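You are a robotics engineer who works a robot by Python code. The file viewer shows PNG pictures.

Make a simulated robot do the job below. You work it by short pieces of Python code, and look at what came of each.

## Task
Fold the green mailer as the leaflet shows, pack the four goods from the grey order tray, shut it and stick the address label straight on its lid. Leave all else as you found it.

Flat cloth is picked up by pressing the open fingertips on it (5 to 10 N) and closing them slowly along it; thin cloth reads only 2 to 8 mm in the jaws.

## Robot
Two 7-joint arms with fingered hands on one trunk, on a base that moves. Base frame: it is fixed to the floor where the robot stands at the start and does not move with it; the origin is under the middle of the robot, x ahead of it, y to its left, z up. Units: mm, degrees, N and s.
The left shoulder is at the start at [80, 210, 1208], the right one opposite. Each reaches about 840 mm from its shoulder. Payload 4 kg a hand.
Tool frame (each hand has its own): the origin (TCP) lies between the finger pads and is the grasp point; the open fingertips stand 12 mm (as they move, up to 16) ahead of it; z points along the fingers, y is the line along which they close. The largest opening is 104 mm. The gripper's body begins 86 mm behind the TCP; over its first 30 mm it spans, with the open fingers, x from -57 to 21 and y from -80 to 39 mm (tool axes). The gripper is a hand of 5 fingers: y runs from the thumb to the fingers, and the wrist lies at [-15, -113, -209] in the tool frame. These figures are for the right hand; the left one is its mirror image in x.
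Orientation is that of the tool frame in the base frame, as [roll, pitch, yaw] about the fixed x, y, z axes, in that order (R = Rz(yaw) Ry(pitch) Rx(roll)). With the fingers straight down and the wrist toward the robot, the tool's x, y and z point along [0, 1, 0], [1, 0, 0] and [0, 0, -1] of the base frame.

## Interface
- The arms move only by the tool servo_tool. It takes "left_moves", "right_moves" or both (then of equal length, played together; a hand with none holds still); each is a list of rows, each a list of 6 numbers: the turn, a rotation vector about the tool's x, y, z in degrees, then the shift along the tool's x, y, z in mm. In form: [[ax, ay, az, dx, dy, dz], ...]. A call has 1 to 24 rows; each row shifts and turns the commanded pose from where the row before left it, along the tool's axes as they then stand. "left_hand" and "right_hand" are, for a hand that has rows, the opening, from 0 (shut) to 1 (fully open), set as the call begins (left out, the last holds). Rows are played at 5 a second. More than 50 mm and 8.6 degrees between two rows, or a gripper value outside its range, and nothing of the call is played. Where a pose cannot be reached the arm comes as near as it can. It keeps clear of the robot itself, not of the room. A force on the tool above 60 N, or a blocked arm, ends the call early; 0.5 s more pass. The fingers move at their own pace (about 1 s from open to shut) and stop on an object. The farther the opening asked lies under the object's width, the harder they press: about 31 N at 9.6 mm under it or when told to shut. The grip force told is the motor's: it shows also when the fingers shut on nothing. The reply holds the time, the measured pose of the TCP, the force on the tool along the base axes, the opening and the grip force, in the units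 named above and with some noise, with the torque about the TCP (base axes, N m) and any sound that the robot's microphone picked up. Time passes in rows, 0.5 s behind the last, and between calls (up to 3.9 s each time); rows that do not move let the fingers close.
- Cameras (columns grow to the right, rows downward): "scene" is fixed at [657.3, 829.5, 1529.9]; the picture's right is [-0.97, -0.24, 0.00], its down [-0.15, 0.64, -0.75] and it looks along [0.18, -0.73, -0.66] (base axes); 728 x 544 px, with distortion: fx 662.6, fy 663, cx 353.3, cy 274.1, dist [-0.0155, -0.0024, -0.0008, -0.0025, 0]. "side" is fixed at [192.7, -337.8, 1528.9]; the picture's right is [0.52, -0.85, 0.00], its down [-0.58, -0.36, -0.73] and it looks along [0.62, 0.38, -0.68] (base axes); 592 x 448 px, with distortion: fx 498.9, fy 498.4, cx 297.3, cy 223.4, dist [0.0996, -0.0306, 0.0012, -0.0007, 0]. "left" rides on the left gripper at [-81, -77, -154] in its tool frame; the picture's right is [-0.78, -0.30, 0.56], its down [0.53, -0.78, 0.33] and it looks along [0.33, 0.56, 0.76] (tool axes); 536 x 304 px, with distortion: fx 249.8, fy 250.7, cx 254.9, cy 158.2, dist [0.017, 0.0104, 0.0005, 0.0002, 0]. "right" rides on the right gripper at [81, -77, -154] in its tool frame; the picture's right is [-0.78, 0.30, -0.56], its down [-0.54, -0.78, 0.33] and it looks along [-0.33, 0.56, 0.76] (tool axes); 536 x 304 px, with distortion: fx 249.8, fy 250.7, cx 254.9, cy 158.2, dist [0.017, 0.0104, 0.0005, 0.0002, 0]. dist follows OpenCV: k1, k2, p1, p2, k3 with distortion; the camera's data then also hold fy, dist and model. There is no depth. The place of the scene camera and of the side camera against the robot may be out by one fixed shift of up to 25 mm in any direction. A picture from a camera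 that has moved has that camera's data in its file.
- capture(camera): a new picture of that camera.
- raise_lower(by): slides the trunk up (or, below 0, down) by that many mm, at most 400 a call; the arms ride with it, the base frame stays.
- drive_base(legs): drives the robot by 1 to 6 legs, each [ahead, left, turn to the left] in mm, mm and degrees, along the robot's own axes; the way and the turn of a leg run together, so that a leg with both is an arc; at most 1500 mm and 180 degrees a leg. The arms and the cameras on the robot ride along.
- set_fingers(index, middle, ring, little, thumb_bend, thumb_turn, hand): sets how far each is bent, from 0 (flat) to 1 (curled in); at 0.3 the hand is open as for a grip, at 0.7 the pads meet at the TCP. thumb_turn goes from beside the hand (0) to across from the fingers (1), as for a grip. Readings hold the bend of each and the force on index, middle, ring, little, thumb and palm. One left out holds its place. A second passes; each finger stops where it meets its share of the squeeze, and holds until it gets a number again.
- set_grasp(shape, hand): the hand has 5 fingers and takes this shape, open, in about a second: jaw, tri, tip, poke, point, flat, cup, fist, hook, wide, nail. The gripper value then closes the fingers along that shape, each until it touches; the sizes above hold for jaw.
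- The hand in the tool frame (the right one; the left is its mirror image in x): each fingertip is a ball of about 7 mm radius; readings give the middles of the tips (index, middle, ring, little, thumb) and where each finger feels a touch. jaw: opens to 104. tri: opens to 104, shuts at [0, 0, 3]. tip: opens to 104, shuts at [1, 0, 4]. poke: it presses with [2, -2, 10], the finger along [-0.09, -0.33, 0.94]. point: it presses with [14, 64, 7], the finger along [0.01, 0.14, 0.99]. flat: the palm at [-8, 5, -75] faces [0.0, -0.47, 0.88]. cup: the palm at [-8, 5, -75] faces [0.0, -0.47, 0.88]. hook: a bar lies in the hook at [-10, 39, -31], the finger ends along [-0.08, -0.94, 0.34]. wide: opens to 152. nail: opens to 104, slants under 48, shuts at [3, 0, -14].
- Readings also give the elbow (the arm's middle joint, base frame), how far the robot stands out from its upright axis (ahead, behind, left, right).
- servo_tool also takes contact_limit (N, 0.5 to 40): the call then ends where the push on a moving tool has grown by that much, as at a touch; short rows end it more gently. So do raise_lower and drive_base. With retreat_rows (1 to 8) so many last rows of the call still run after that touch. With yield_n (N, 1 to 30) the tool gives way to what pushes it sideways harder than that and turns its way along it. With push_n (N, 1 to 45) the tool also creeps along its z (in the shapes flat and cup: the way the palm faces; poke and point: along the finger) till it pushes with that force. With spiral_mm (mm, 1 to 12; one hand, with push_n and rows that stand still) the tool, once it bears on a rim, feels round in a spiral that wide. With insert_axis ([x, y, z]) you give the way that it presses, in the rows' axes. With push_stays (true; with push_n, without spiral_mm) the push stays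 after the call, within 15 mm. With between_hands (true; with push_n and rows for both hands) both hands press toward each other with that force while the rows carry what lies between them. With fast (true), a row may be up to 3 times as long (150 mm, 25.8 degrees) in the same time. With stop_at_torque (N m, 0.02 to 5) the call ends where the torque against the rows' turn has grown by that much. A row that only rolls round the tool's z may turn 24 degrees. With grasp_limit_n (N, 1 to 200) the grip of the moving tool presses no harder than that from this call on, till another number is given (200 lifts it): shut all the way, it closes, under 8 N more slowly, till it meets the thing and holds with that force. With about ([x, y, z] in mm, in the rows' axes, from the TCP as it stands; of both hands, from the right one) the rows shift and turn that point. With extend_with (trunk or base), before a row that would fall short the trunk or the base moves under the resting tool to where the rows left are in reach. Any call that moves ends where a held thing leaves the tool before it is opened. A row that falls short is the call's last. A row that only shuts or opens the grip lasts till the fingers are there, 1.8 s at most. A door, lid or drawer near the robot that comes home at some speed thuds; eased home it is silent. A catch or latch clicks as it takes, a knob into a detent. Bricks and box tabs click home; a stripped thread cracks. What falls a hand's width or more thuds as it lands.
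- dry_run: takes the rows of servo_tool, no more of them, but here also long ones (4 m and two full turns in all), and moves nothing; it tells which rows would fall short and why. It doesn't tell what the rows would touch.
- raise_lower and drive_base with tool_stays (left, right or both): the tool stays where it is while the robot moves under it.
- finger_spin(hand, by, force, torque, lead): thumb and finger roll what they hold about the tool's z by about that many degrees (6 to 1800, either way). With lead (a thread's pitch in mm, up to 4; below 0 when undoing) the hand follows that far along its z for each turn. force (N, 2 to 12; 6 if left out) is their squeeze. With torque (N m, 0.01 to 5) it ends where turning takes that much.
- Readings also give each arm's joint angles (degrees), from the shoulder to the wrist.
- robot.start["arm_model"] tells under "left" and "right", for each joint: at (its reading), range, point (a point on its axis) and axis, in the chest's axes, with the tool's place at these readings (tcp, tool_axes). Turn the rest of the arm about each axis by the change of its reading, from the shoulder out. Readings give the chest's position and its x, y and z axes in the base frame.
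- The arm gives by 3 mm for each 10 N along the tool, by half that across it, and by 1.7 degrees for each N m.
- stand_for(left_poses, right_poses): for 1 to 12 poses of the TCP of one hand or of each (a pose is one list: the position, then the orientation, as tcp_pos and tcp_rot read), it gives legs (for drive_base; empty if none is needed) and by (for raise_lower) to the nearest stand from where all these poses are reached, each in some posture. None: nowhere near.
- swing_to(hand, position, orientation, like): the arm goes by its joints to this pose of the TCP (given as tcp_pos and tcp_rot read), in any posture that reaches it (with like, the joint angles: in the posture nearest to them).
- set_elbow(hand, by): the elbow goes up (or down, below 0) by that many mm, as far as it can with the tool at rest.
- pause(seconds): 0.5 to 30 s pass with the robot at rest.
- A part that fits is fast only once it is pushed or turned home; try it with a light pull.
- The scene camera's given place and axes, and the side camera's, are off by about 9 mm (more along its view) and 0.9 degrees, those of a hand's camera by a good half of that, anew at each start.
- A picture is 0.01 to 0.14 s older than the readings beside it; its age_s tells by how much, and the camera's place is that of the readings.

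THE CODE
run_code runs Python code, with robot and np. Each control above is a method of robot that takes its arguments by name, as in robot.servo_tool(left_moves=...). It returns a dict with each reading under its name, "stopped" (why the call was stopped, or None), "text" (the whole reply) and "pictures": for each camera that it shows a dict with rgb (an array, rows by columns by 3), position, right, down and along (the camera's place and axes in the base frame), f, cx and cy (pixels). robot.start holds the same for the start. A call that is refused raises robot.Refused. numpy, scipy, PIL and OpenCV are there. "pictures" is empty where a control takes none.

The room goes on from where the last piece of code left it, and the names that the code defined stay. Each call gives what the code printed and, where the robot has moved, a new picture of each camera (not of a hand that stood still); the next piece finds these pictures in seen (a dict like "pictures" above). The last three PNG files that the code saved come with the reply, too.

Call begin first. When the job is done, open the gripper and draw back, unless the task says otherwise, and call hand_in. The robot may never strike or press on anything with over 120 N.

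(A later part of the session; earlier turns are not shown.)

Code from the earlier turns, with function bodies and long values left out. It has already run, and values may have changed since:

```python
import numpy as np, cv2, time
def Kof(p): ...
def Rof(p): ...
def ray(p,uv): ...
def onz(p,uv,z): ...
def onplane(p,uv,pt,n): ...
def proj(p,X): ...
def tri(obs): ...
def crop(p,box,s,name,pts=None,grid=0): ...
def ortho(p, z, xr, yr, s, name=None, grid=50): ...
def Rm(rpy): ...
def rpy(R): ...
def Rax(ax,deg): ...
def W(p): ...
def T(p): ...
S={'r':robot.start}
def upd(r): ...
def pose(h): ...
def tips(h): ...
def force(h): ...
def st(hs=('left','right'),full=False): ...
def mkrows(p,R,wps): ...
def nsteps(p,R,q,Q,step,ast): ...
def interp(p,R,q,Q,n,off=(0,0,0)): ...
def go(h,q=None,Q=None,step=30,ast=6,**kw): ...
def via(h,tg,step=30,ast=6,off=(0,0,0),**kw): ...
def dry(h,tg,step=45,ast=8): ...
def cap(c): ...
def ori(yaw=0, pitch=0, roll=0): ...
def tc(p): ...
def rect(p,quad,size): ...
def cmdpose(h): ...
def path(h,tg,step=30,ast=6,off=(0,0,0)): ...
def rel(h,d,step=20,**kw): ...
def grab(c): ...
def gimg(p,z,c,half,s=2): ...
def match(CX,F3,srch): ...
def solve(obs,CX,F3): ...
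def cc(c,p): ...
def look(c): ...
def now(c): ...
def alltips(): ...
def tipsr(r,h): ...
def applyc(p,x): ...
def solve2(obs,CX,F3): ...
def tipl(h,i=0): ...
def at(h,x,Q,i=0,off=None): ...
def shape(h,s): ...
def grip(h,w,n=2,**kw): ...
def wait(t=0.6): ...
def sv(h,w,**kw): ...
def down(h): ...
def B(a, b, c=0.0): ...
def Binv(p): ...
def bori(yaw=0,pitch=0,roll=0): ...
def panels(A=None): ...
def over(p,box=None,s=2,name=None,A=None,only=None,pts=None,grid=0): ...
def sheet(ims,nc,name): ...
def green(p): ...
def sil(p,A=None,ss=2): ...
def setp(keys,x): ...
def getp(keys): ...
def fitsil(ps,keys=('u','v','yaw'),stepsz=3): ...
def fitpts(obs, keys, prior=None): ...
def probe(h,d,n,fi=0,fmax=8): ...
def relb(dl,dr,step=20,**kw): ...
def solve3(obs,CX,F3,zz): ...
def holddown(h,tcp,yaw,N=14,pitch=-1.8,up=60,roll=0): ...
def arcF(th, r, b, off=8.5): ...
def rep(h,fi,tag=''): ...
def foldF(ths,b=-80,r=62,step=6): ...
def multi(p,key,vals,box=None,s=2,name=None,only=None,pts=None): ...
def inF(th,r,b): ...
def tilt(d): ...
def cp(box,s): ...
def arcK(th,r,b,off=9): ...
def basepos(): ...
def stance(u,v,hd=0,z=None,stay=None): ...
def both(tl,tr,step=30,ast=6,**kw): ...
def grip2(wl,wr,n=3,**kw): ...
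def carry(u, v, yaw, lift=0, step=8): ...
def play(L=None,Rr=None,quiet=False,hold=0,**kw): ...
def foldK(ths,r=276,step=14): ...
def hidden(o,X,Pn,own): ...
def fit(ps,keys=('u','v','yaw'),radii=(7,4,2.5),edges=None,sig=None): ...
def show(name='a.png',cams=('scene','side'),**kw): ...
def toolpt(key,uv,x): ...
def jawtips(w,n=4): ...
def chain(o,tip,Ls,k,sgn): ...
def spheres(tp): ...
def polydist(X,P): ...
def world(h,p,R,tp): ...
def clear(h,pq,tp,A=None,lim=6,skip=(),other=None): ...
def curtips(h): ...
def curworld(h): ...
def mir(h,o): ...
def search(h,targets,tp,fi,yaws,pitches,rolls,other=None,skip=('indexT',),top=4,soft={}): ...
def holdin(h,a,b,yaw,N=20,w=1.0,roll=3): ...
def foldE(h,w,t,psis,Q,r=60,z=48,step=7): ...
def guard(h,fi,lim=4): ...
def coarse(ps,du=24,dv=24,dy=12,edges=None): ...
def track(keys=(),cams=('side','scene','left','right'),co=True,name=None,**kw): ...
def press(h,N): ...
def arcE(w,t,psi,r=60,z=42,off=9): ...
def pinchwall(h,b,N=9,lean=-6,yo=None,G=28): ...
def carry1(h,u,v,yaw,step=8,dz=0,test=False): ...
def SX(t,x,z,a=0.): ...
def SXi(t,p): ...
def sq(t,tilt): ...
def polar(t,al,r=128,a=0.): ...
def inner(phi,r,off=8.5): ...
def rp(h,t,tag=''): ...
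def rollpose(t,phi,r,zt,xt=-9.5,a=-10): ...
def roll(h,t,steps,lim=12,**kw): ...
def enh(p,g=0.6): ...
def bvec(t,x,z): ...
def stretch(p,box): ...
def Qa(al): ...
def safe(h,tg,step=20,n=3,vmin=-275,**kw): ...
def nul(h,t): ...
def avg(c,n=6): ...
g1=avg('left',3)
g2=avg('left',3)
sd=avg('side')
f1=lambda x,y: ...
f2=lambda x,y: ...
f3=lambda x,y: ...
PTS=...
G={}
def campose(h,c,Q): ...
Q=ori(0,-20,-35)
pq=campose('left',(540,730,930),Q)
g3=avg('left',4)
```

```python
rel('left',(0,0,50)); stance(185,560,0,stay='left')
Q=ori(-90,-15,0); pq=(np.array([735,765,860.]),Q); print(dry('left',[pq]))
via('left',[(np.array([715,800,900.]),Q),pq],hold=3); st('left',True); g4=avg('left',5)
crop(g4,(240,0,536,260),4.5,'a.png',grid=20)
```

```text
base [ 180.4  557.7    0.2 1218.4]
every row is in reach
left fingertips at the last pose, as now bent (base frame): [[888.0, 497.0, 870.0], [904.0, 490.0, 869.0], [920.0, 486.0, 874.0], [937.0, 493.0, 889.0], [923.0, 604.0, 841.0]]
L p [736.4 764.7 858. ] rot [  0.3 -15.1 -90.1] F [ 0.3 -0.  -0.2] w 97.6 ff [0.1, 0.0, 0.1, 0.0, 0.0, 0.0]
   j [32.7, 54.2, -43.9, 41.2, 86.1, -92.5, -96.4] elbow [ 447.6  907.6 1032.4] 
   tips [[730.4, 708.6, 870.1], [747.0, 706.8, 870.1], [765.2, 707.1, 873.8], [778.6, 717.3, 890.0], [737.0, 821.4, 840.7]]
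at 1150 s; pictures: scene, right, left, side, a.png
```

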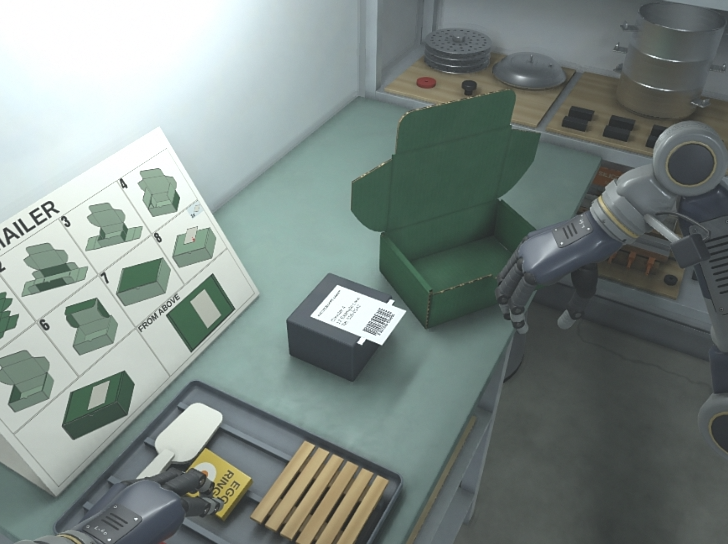

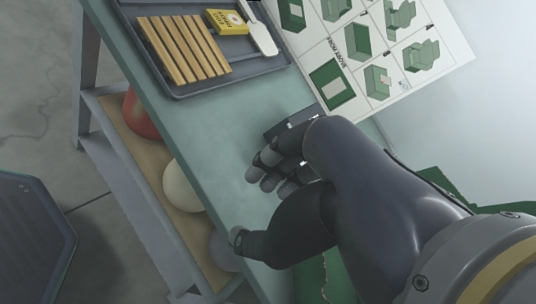

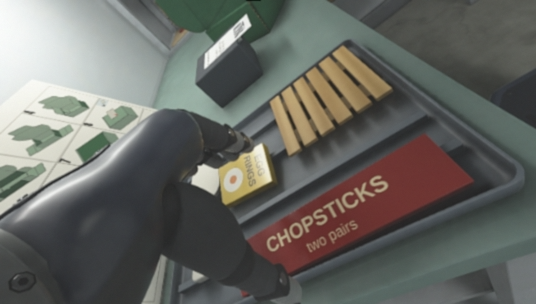

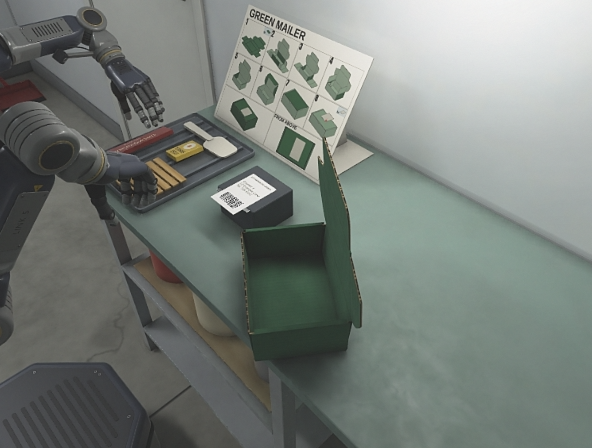

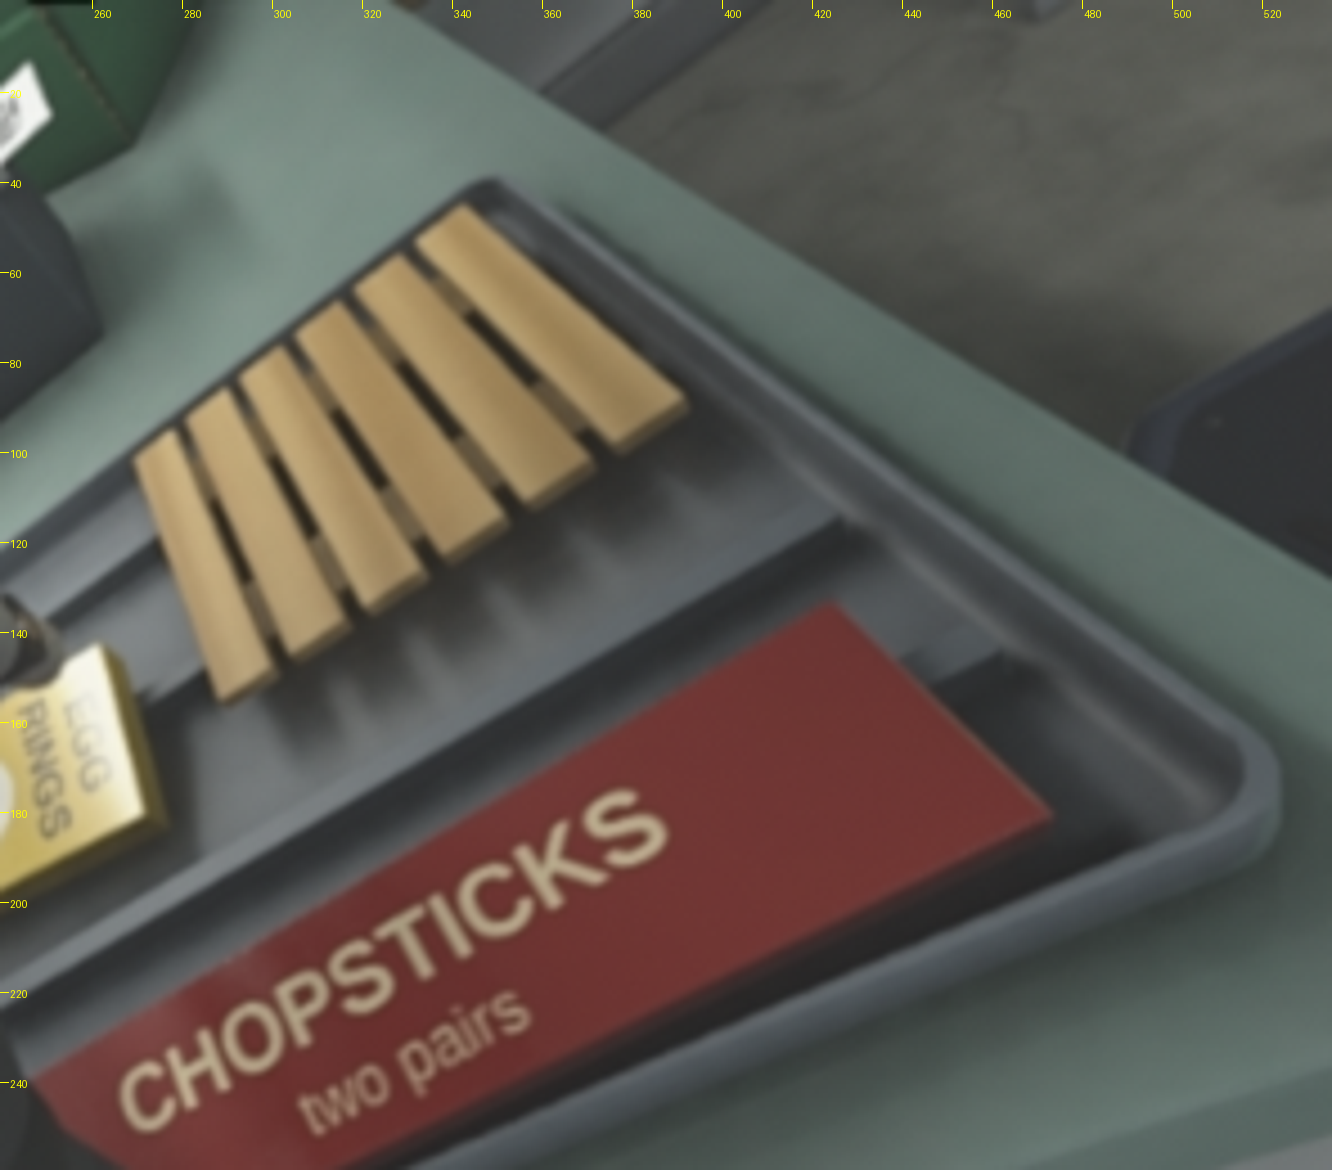

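```python
shape('left','tri'); grip('left',0.62,3)
Q=ori(-88.6,-13,0)
def tch(h):
    p,R=pose(h); return {n:(p+R@np.array(t)).round(1).tolist() for n,t in zip('imrlt',S['r'][h+'_touch']) if t is not None}
def rq(h,tag=''):
    tp=tips(h); print(tag,'th',tp[4],'ix',tp[0],'F',force(h),S['r'][h+'_finger forces'],'w',S['r'][h+'_gripper_width'],tch(h))
via('left',[at('left',(708,792,830),Q,4),at('left',(708,792,806),Q,4)],step=10,hold=2); rq('left')
for i in range(8):
    rel('left',(0,0,-1.3),hold=1); rq('left',i)
    if S['r']['left_finger forces'][4]>1.0: break
```

```text
Traceback (most recent call last):
  File "code128", line 7, in <module>
    via('left',[at('left',(708,792,830),Q,4),at('left',(708,792,806),Q,4)],step=10,hold=2); rq('left')
                                                                                            ~~^^^^^^^^
  File "code128", line 6, in rq
    tp=tips(h); print(tag,'th',tp[4],'ix',tp[0],'F',force(h),S['r'][h+'_finger forces'],'w',S['r'][h+'_gripper_width'],tch(h))
                                                                                                                       ~~~^^^
  File "code128", line 4, in tch
    p,R=pose(h); return {n:(p+R@np.array(t)).round(1).tolist() for n,t in zip('imrlt',S['r'][h+'_touch']) if t is not None}
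                                                                                      ~~~~~~^^^^^^^^^^^^
KeyError: 'left_touch'
at 1156 s; pictures: scene, left, side
```

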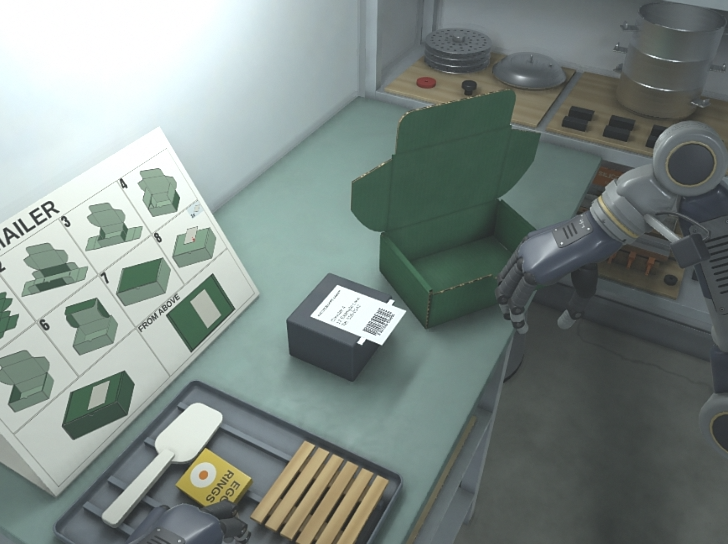

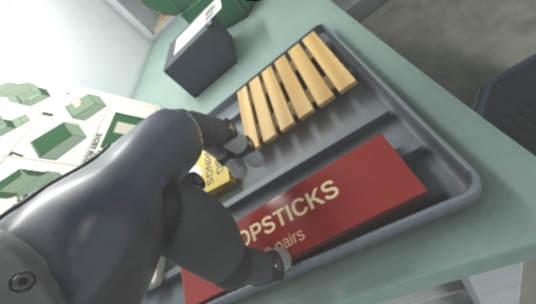

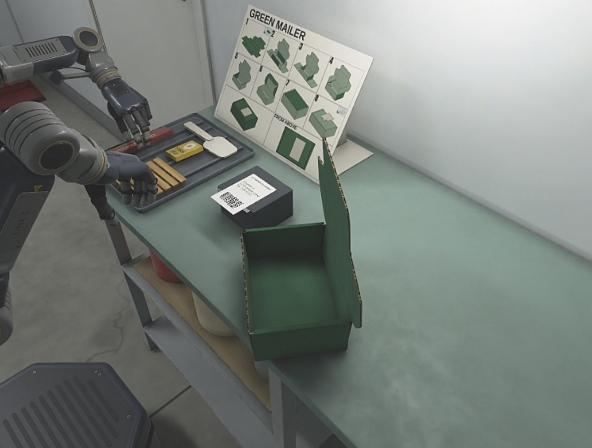

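```python
def tch(h):
    p,R=pose(h); return {n:(p+R@np.array(t)).round(1).tolist() for n,t in zip('imrlt',S['r'].get(h+'_touch',[])) if t is not None}
rq('left'); p0,R0=pose('left')
for i in range(1,9):
    go('left',p0+[0,0,-1.3*i],Q,hold=1); rq('left',i)
    if S['r']['left_finger forces'][4]>1.0: break
```

```text
th [706.6 792.6 807.2] ix [700.6 715.2 823.7] F [-0.2 -0.1 -0.1] [0.0, 0.0, 0.1, 0.1, 0.1, 0.0] w 64.3 {}
1 th [706.8 792.6 806.7] ix [700.7 715.1 823.2] F [-0.1  0.2  0.5] [0.1, 0.0, 0.0, 0.1, 0.0, 0.0] w 64.3 {}
2 th [705.5 791.1 803.5] ix [699.  715.4 820.8] F [ 0.1 -0.8  1.9] [0.1, 0.2, 0.1, 0.0, 2.0, 0.1] w 63.3 {'t': [701.7, 794.5, 796.2]}
at 1157 s; pictures: scene, side
```

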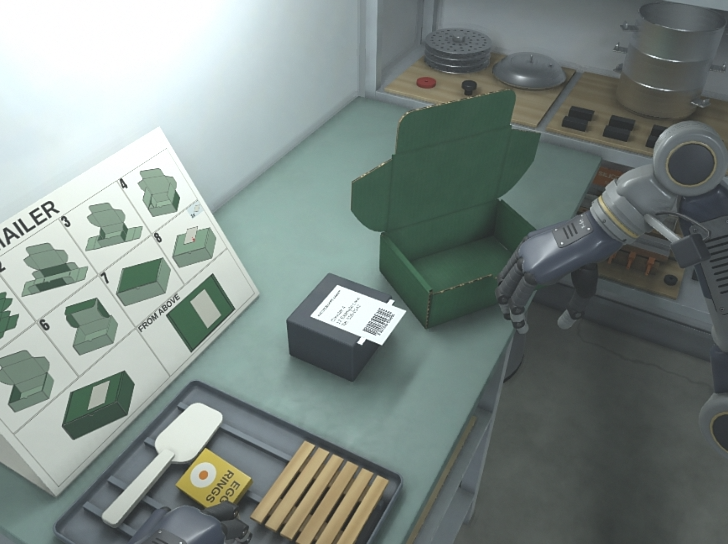

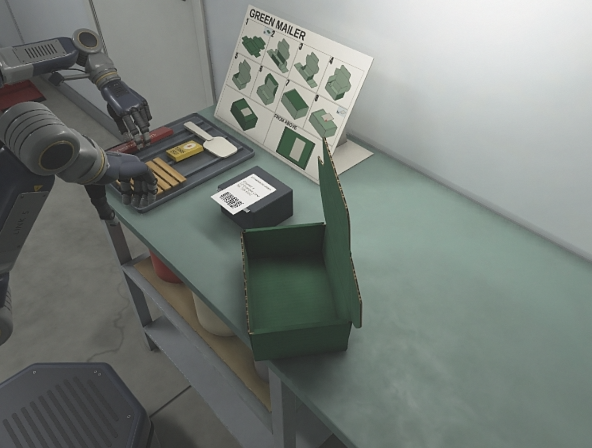

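```python
p0,R0=cmdpose('left')
for dv,dz in ((-2,-1),(-4,-2.5),(-6,-4.5),(-7.5,-6.5),(-8.5,-8)):
    go('left',p0+[0,dv,dz],Q,hold=1); rq('left',dv)
    if S['r']['left_finger forces'][4]>6: break
g5=avg('left',3); crop(g5,(150,80,500,304),4,'a.png',grid=20)
```

```text
-2 th [708.8 790.  804.1] ix [702.7 712.6 821.5] F [ 0.4 -0.6  1.5] [0.0, 0.0, 0.1, 0.0, 2.7, 0.0] w 64.2 {'t': [706.9, 790.4, 797.5]}
-4 th [706.6 789.6 801.6] ix [698.7 711.9 818.7] F [ 0.7 -1.2  6.9] [0.0, 0.0, 0.0, 0.0, 6.9, 0.0] w 64.2 {'t': [704.7, 790.2, 795.6]}
at 1158 s; pictures: scene, side, a.png
```

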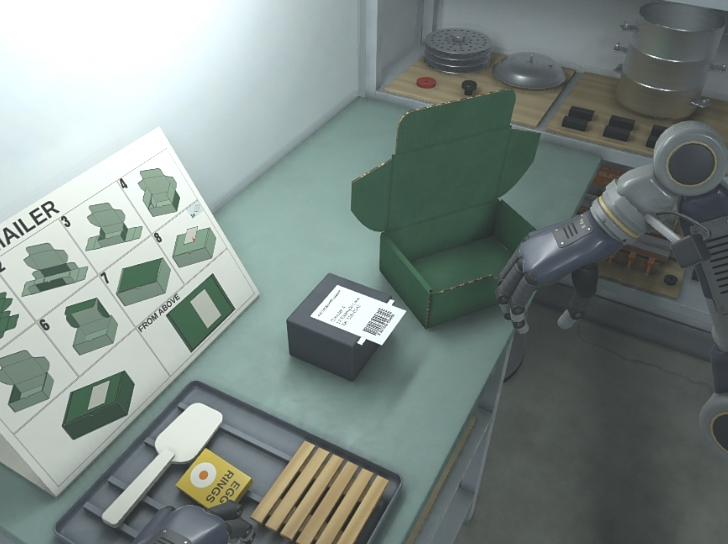

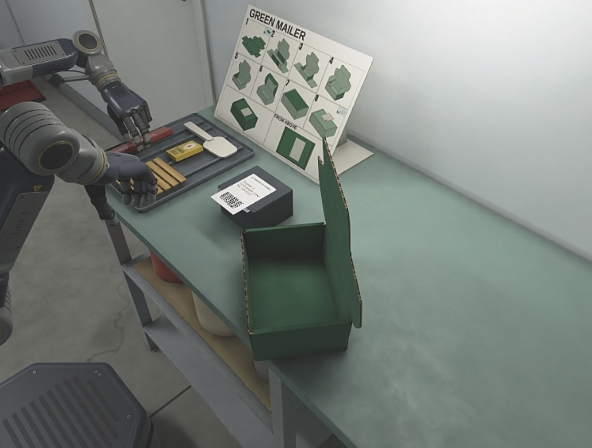

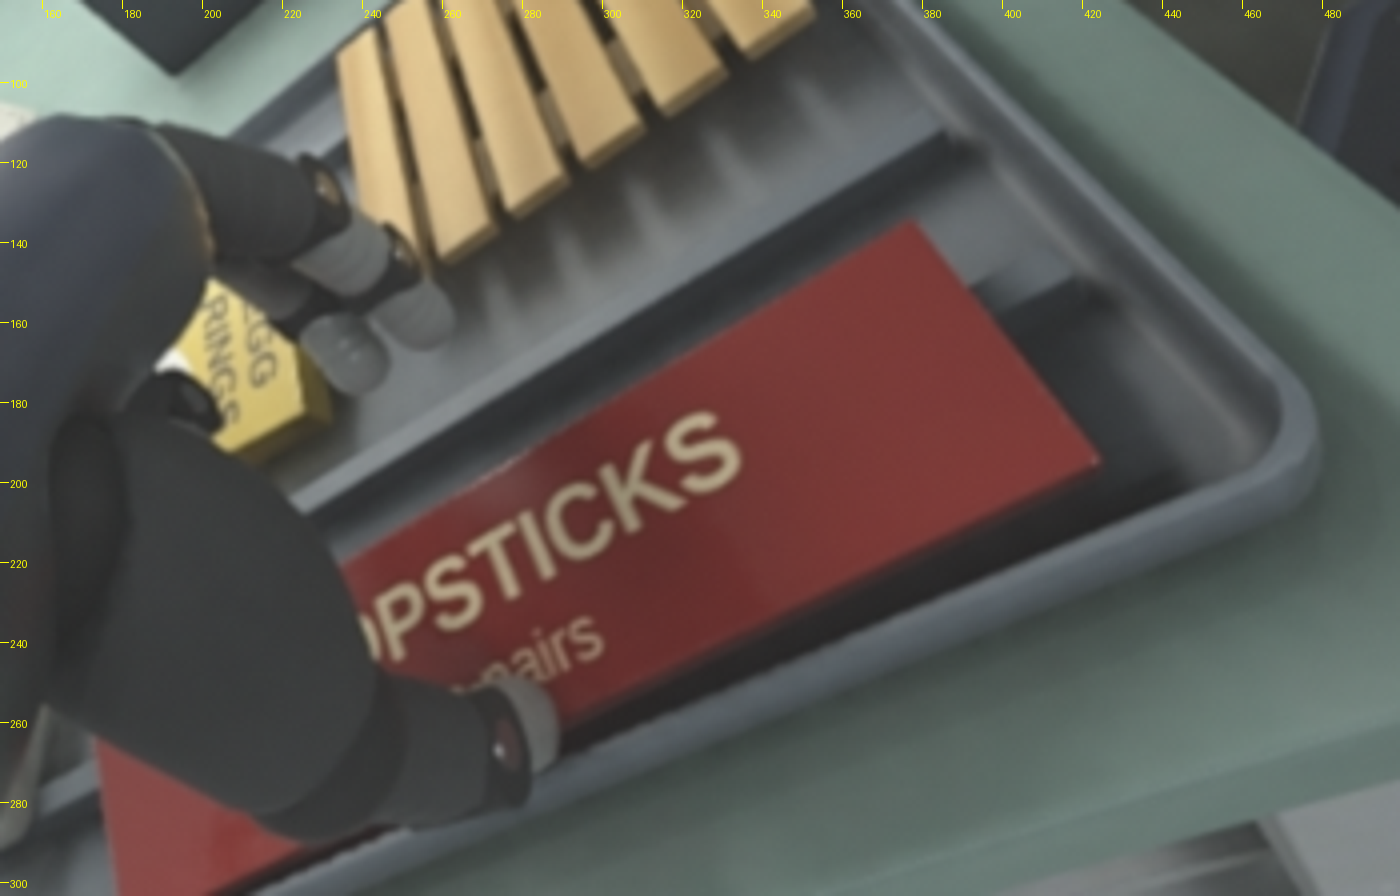

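```python
def redbox(p,z=794):
    a=p['rgb'].astype(float); m=((a[...,0]>1.45*a[...,1])&(a[...,0]>1.45*a[...,2])&(a[...,0]>50)).astype(np.uint8)
    m=cv2.morphologyEx(m,cv2.MORPH_OPEN,np.ones((3,3))); n,lab,stt,_=cv2.connectedComponentsWithStats(m); k=1+stt[1:,4].argmax(); ys,xs=np.where(lab==k)
    j=xs.argmax(); i=ys.argmin(); return onz(p,(xs[j],ys[j]),z),onz(p,(xs[i],ys[i]),806)
print(redbox(g4),redbox(g5))
p0,R0=cmdpose('left')
for dv,dz in ((-2.5,1.0),(-5,0.8),(-7.5,0.4),(-10,0)):
    go('left',p0+[0,dv,dz],Q,hold=1); rq('left',dv); print('    ',redbox(look('left')))
    if S['r']['left_finger forces'][4]>9: break
```

```text
(array([611.3, 784.9, 794. ]), array([613.8, 743.5, 806. ])) (array([610.8, 784.3, 794. ]), array([614. , 742.1, 806. ]))
-2.5 th [704.8 789.9 801.2] ix [698.2 710.  817.8] F [2.2 1.  5.3] [0.1, 0.1, 0.0, 0.0, 6.5, 0.0] w 67.2 {'t': [705.2, 787.8, 794.8]}
     (array([610.1, 785.2, 794. ]), array([612.3, 742.8, 806. ]))
-5 th [703.2 787.1 801.3] ix [698.  708.6 819.7] F [0.6 1.5 3.7] [0.0, 0.1, 0.1, 0.0, 3.9, 0.0] w 64.8 {'t': [703.2, 784.9, 795.8]}
     (array([608.2, 781.1, 794. ]), array([610.7, 738.4, 806. ]))
-7.5 th [702.9 781.8 800.9] ix [698.8 704.5 817.8] F [-0.7  2.1  6.7] [0.0, 0.0, 0.0, 0.0, 6.8, 0.0] w 65.7 {'t': [704.1, 779.7, 795.7]}
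     (array([608.2, 779.4, 794. ]), array([609.7, 735.2, 806. ]))
-10 th [706.6 778.3 801.7] ix [700.4 701.7 818.3] F [-0.   0.9  2. ] [0.1, 0.0, 0.0, 0.0, 3.6, 0.1] w 63.9 {'t': [706.2, 776.6, 795.5]}
     (array([609.9, 776.5, 794. ]), array([610.8, 731.3, 806. ]))
at 1162 s; pictures: scene, left, side
```

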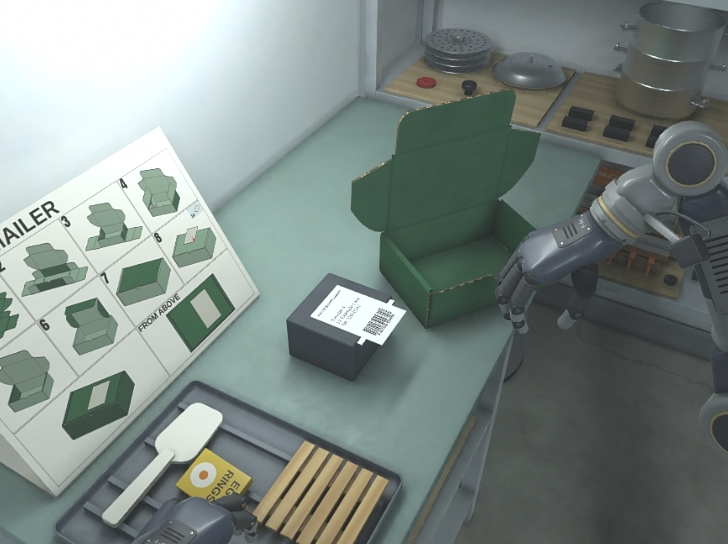

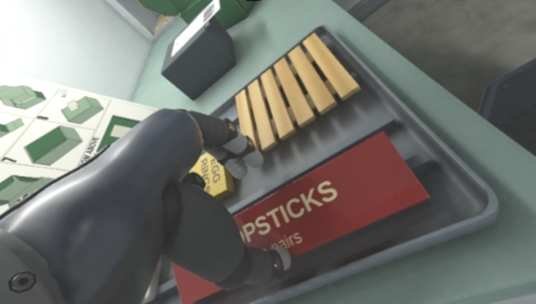

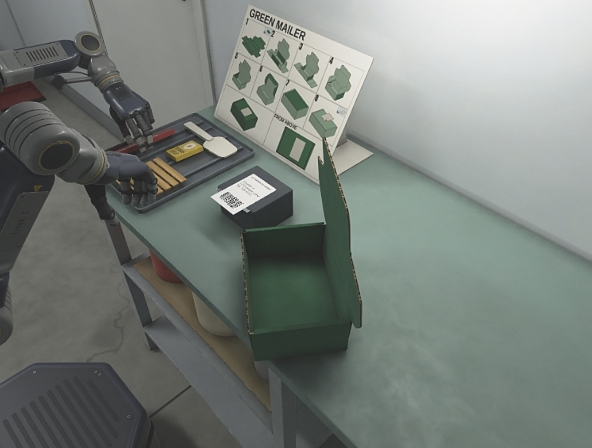

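```python
p0,R0=cmdpose('left')
for dv,dz in ((-2.5,-0.3),(-5,-0.4)):
    go('left',p0+[0,dv,dz],Q,hold=1); rq('left',dv); print('    ',redbox(look('left')))
rel('left',(0,0,22),step=3,hold=2)
g6=avg('left',3); sd=avg('side',4); print(redbox(g6))
sheet([crop(g6,(150,80,500,304),2.8,None,grid=20),crop(sd,(75,105,195,185),8,None,grid=10)],2,'a.png')
```

```text
-2.5 th [704.9 775.6 800.8] ix [698.3 698.9 818.9] F [0.4 2.  3.3] [0.0, 0.0, 0.0, 0.0, 4.6, 0.0] w 63.7 {'t': [704.6, 773.8, 794.9]}
     (array([609.8, 774.6, 794. ]), array([610.4, 729.2, 806. ]))
-5 th [706.3 776.1 800.9] ix [700.4 698.3 818.3] F [-0.4  2.3  3.7] [0.0, 0.0, 0.0, 0.1, 4.6, 0.0] w 63.8 {'t': [706.6, 773.5, 796.5]}
     (array([610.7, 773.8, 794. ]), array([610.9, 728.2, 806. ]))
(array([611.4, 764. , 794. ]), array([614.3, 729.9, 806. ]))
at 1165 s; pictures: scene, left, side, a.png
```

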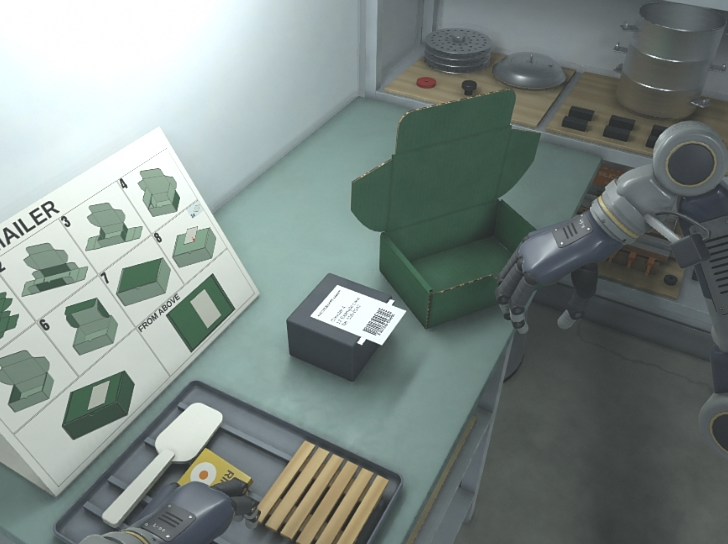

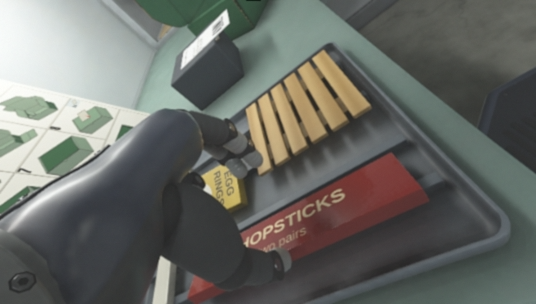

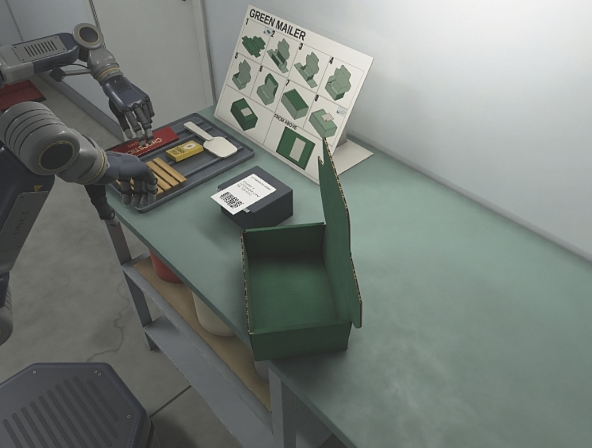

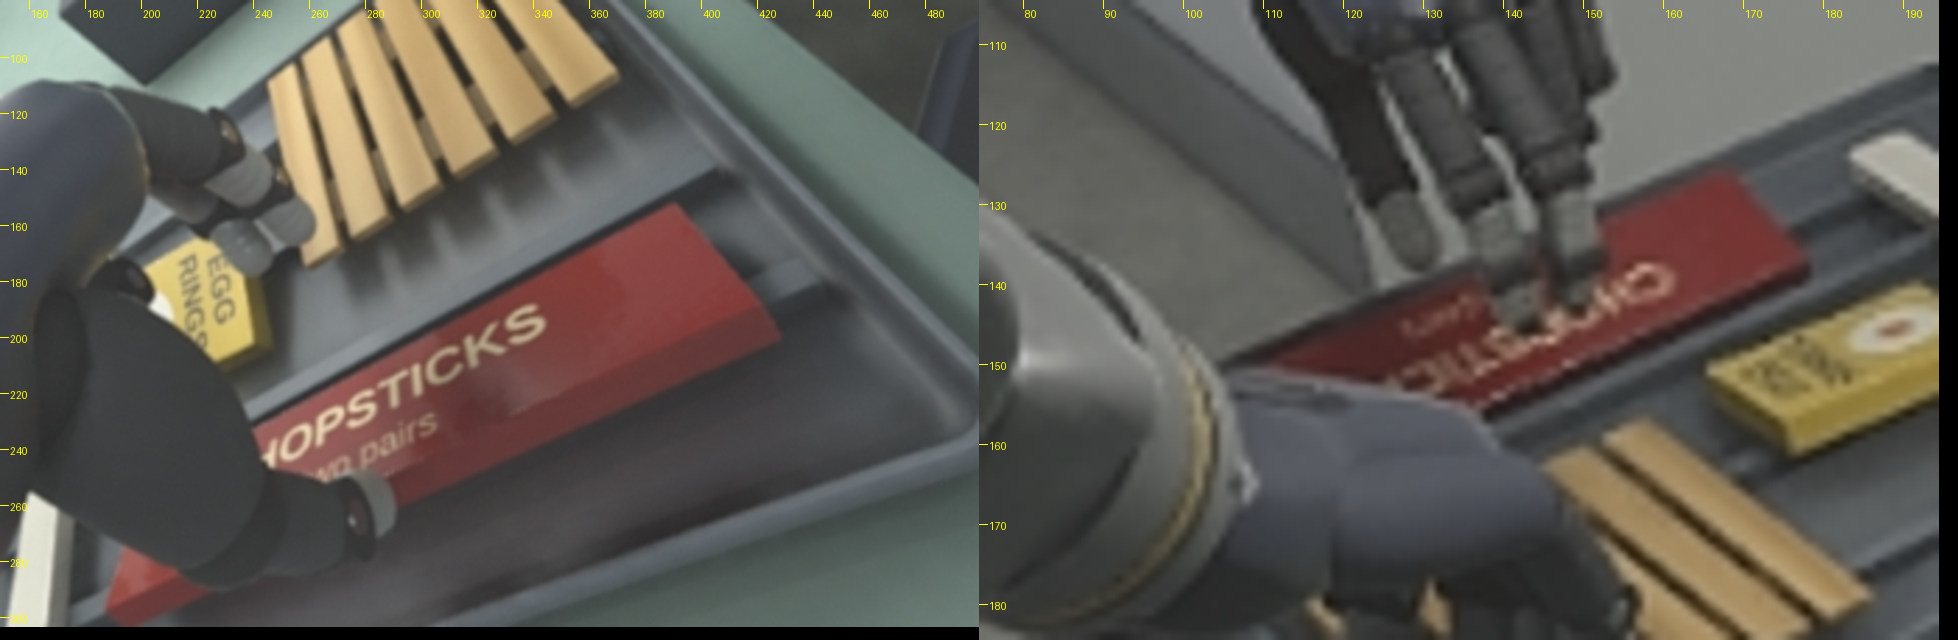

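```python
f6=lambda x,y:(g6,(150+x/2.8-.5,80+y/2.8-.5)); f7=lambda x,y:(sd,(75+(x-980)/8-.5,105+y/8-.5))
print('far L top',tri([f6(104,606),f7(1727,167)]))
print('far R top u=811.5',onplane(*f7(1809,257),(811.5,0,0),(1,0,0)),'low',onplane(*f7(1807,275),(811.5,0,0),(1,0,0)))
for nm,xy in (('near R top',(678,202)),('near L top',(757,290)),('near L low',(782,339))):
    print(nm,onplane(*f6(*xy),(611.5,0,0),(1,0,0)),[onz(*f6(*xy),z) for z in (793,797,803,808)])
for nm,xy in (('rib1 end top R',(795,257)),('rib1 end top L',(818,279)),('rib2 end top L',(718,166))): print(nm,onz(*f6(*xy),789.5))
print('rim',onz(*f6(800,480),793.5),onz(*f6(600,563),793.5))
```

```text
far L top (array([809.1, 762.8, 809.5]), [1.5, 1.5])
far R top u=811.5 [811.5 726.8 789.8] low [811.5 730.5 781.1]
near R top [611.5 727.  801.2] [array([610.7, 721.3, 793. ]), array([611.1, 724.1, 797. ]), array([611.7, 728.3, 803. ]), array([612.1, 731.7, 808. ])]
near L top [611.5 764.3 815.5] [array([609.2, 752.8, 793. ]), array([609.6, 754.8, 797. ]), array([610.2, 757.9, 803. ]), array([610.7, 760.5, 808. ])]
near L low [611.5 765.7 793.5] [array([611.5, 765.4, 793. ]), array([611.8, 767.2, 797. ]), array([612.4, 769.8, 803. ]), array([612.8, 772. , 808. ])]
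rib1 end top R [598.1 747.6 789.5]
rib1 end top L [597.6 754.7 789.5]
rib2 end top L [597.3 714.8 789.5]
rim [624.9 792.5 793.5] [668.1 794.4 793.5]
at 1165 s; pictures: none, as the robot has not moved
```

```python
Q=ori(-89,5,0)
via('left',[at('left',(703,725,835),Q,0),at('left',(703,725,808),Q,0)],step=10,hold=2); rq('left')
p0,R0=pose('left')
for i in range(1,9):
    go('left',p0+[0,0,-1.2*i],Q,hold=1); rq('left',i)
    if sum(S['r']['left_finger forces'][:2])>1.8: break
p0,R0=cmdpose('left')
go('left',p0+[0,4.5,-0.3],Q,step=1.5,hold=2); rq('left','drag')
rel('left',(0,0,14),step=1.2,hold=2); rq('left','up')
g6=avg('left',3); sd=avg('side',4)
sheet([crop(g6,(150,80,500,304),2.8,None,grid=20),crop(sd,(75,105,195,185),8,None,grid=10)],2,'a.png')
```

```text
th [711.6 805.7 813.8] ix [705.1 726.9 806.3] F [ 0.5 -0.1 -1.2] [0.0, 0.1, 0.0, 0.0, 0.0, 0.0] w 63.3 {}
1 th [711.6 804.6 812.8] ix [704.4 725.8 805.4] F [ 0.7 -0.5 -0.1] [0.1, 0.2, 0.0, 0.1, 0.1, 0.0] w 63.5 {}
2 th [712.1 804.5 811.6] ix [705.5 725.7 804.3] F [-1.3 -1.2  3.1] [0.0, 2.8, 0.1, 0.0, 0.0, 0.0] w 63.9 {'m': [725.6, 725.2, 795.0]}
drag th [712.1 808.6 811.7] ix [704.7 729.8 805.1] F [-0.9 -2.8  3.6] [0.1, 4.4, 0.0, 0.0, 0.0, 0.0] w 64.0 {'m': [723.2, 729.8, 796.8]}
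up th [712.  810.3 826.9] ix [704.8 731.5 819.8] F [0.5 0.3 0.9] [0.0, 0.0, 0.0, 0.0, 0.1, 0.0] w 63.8 {}
at 1173 s; pictures: scene, left, side, a.png
```

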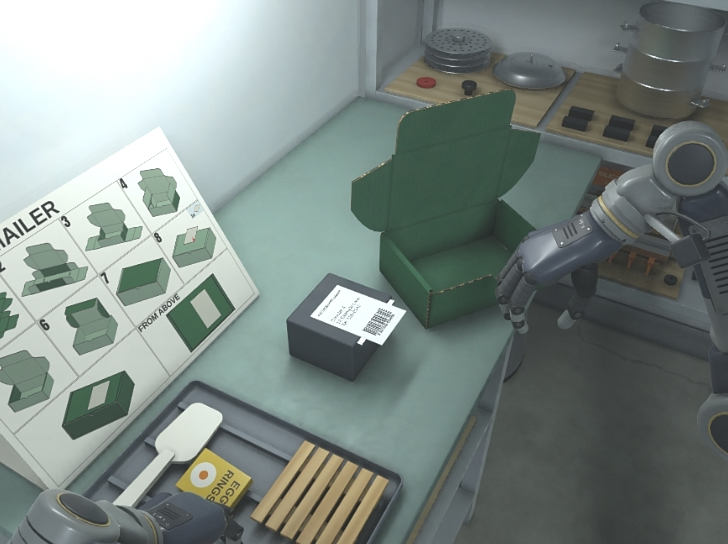

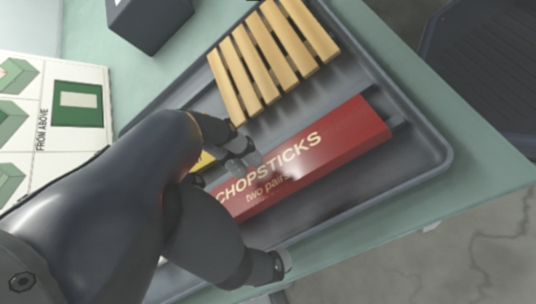

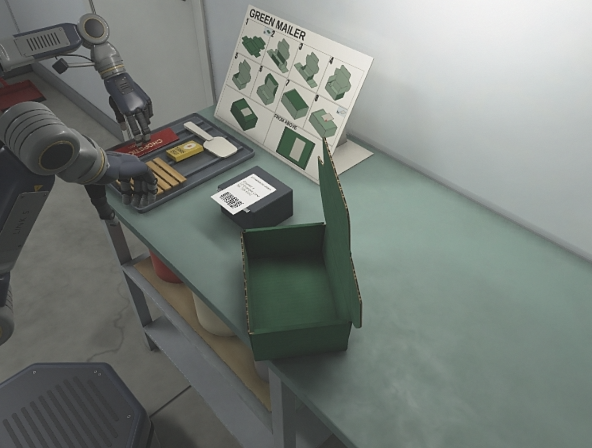

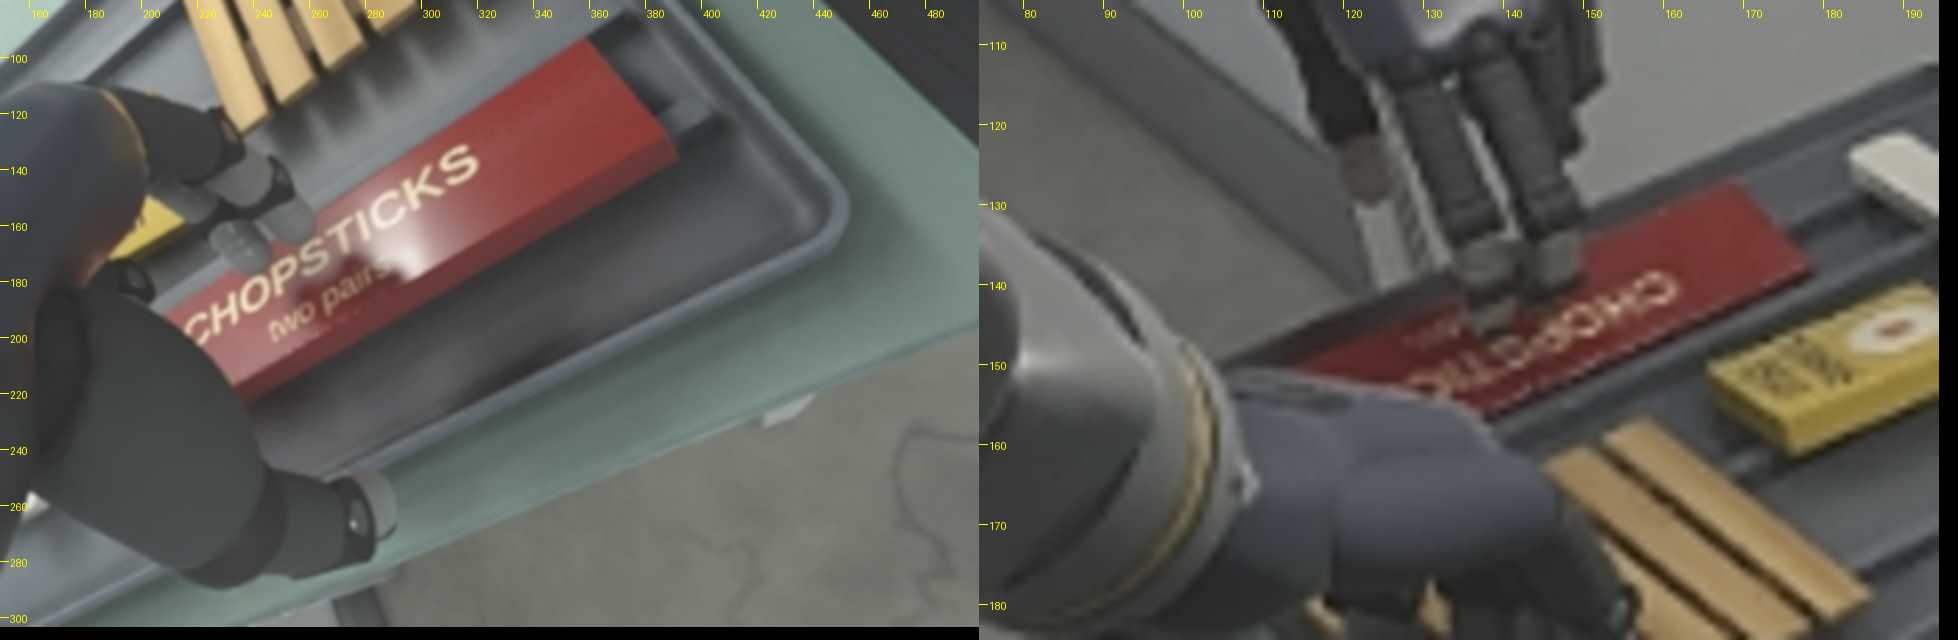

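```python
print('far L top',[onz(*f7(1742,179),z) for z in (805,808)], 'far R top',onz(*f7(1816,262),792.5), onplane(*f7(1816,262),(811.5,0,0),(1,0,0)))
for nm,xy,zs in (('near R top',(583,37),(793,)),('near L top',(668,133),(807,)),('near L low',(680,158),(796,)),('mid L top',(232,383),(807,)),('mid R top',(165,313),(793,))):
    print(nm,[onz(*f6(*xy),z) for z in zs])
print('rib1',onz(*f6(690,97),789.5),onz(*f6(715,113),789.5),'rib2 L',onz(*f6(640,10),789.5),onz(*f6(400,140),789.5))
```

```text
far L top [array([810.2, 758.4, 805. ]), array([807.9, 753.9, 808. ])] far R top [809.5 719.  792.5] [811.5 722.8 789.8]
near R top [array([609.4, 714.9, 793. ])]
near L top [array([609.1, 758.9, 807. ])]
near L low [array([609.1, 762.1, 796. ])]
mid L top [array([750.5, 757.6, 807. ])]
mid R top [array([778.6, 714.6, 793. ])]
rib1 [597.4 746.5 789.5] [595.4 753.9 789.5] rib2 L [593.2 715.8 789.5] [671.  707.1 789.5]
at 1173 s; pictures: none, as the robot has not moved
```

```python
Q=ori(-90,4,0)
grip('left',0.53,3)
via('left',[at('left',(704,707,822),Q,0)],step=10,hold=2); rq('left'); print(tips('left'))
via('left',[at('left',(704,707,802),Q,0)],step=4,hold=2); rq('left')
p0,R0=pose('left')
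for i in range(1,9):
    go('left',p0+[0,0,-1.0*i],Q,hold=1); rq('left',i)
    if sum(S['r']['left_finger forces'][:5])>1.2: break
print(tips('left'))
```

```text
th [713.2 776.4 825.3] ix [704.4 706.6 820.3] F [ 0.1 -0.7  0.7] [0.1, 0.0, 0.0, 0.0, 0.0, 0.0] w 54.8 {}
[[704.4 706.6 820.3]
 [723.  706.1 820.9]
 [738.  742.7 882.2]
 [750.1 743.6 887.9]
 [713.2 776.4 825.3]]
 th [713.4 776.6 807.7] ix [704.5 706.7 802.7] F [-1.  -0.7  0.2] [0.0, 0.0, 0.1, 0.0, 0.0, 0.0] w 54.8 {}
1 th [713.8 777.3 807.2] ix [704.3 707.6 802. ] F [ 0.3 -0.3  0.1] [0.0, 0.0, 0.0, 0.0, 0.0, 0.0] w 54.8 {}
2 th [712.6 775.3 806. ] ix [703.7 705.5 800.9] F [-0.2 -0.4 -0.2] [0.0, 0.1, 0.0, 0.1, 0.0, 0.0] w 54.8 {}
3 th [712.5 776.4 803.4] ix [703.2 706.6 798.7] F [ 0.1 -0.2 -0.2] [0.1, 0.0, 0.0, 0.1, 0.0, 0.0] w 54.8 {}
4 th [715.7 777.1 804. ] ix [706.3 707.3 799.3] F [ 0.4 -0.7 -0.2] [0.1, 0.0, 0.0, 0.1, 0.1, 0.0] w 54.8 {}
5 th [712.4 776.4 801.5] ix [703.6 704.8 795.1] F [ 1.  -0.6  2.6] [0.5, 1.9, 0.1, 0.0, 0.0, 0.0] w 54.8 {'i': [703.2, 708.4, 790.7], 'm': [722.2, 707.5, 790.5]}
[[703.6 704.8 795.1]
 [722.4 706.2 796.8]
 [737.2 742.5 858.3]
 [749.3 743.4 864.1]
 [712.4 776.4 801.5]]
at 1180 s; pictures: scene, left, side
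```

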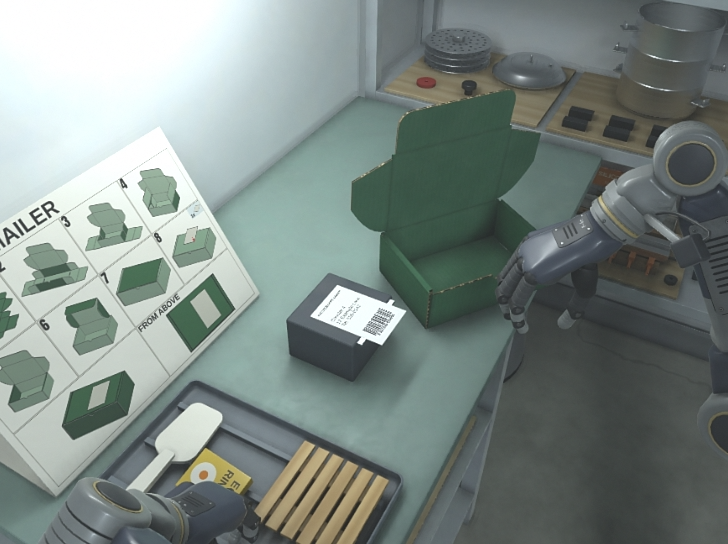

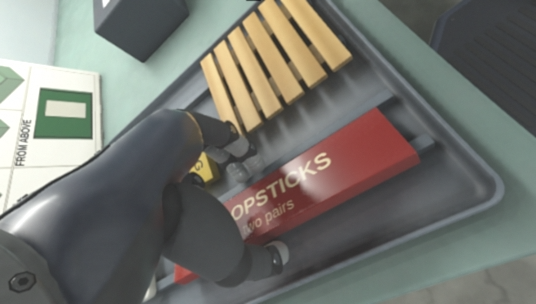

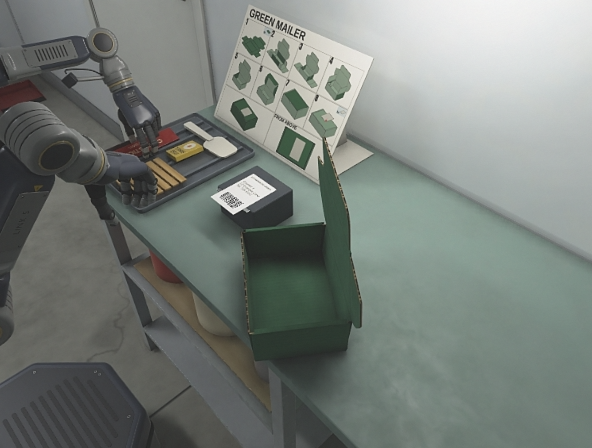

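```python
p,R=pose('left'); go('left',p+[0,1,1.2],Q,hold=1); rq('left')
grip('left',0.30,8,grasp_limit_n=7); rq('left','shut')
rel('left',(0,2,12),step=3,hold=2); rq('left','lift')
g6=avg('left',3); sd=avg('side',4)
sheet([crop(g6,(150,80,500,304),2.8,None,grid=20),crop(sd,(75,105,195,185),8,None,grid=10)],2,'a.png')
```

```text
th [712.3 779.5 802.5] ix [703.4 708.4 797.9] F [-0.1 -0.9  0. ] [0.1, 0.6, 0.1, 0.0, 0.0, 0.1] w 55.4 {'m': [720.0, 710.6, 790.1]}
shut th [711.7 770.5 803.3] ix [702.9 718.  799. ] F [-0.1  0.4  1.4] [0.9, 4.5, 0.1, 0.0, 5.7, 0.1] w 42.8 {'i': [703.5, 721.7, 793.8], 'm': [716.8, 714.6, 790.0], 't': [712.0, 765.7, 801.0]}
lift th [712.1 767.8 816. ] ix [705.  719.4 811. ] F [-0.2  0.5 -0.2] [2.9, 4.1, 0.0, 0.0, 6.0, 0.0] w 37.2 {'i': [700.6, 719.6, 803.1], 'm': [718.0, 718.6, 803.6], 't': [712.7, 761.3, 814.2]}
at 1189 s; pictures: scene, left, side, a.png
```

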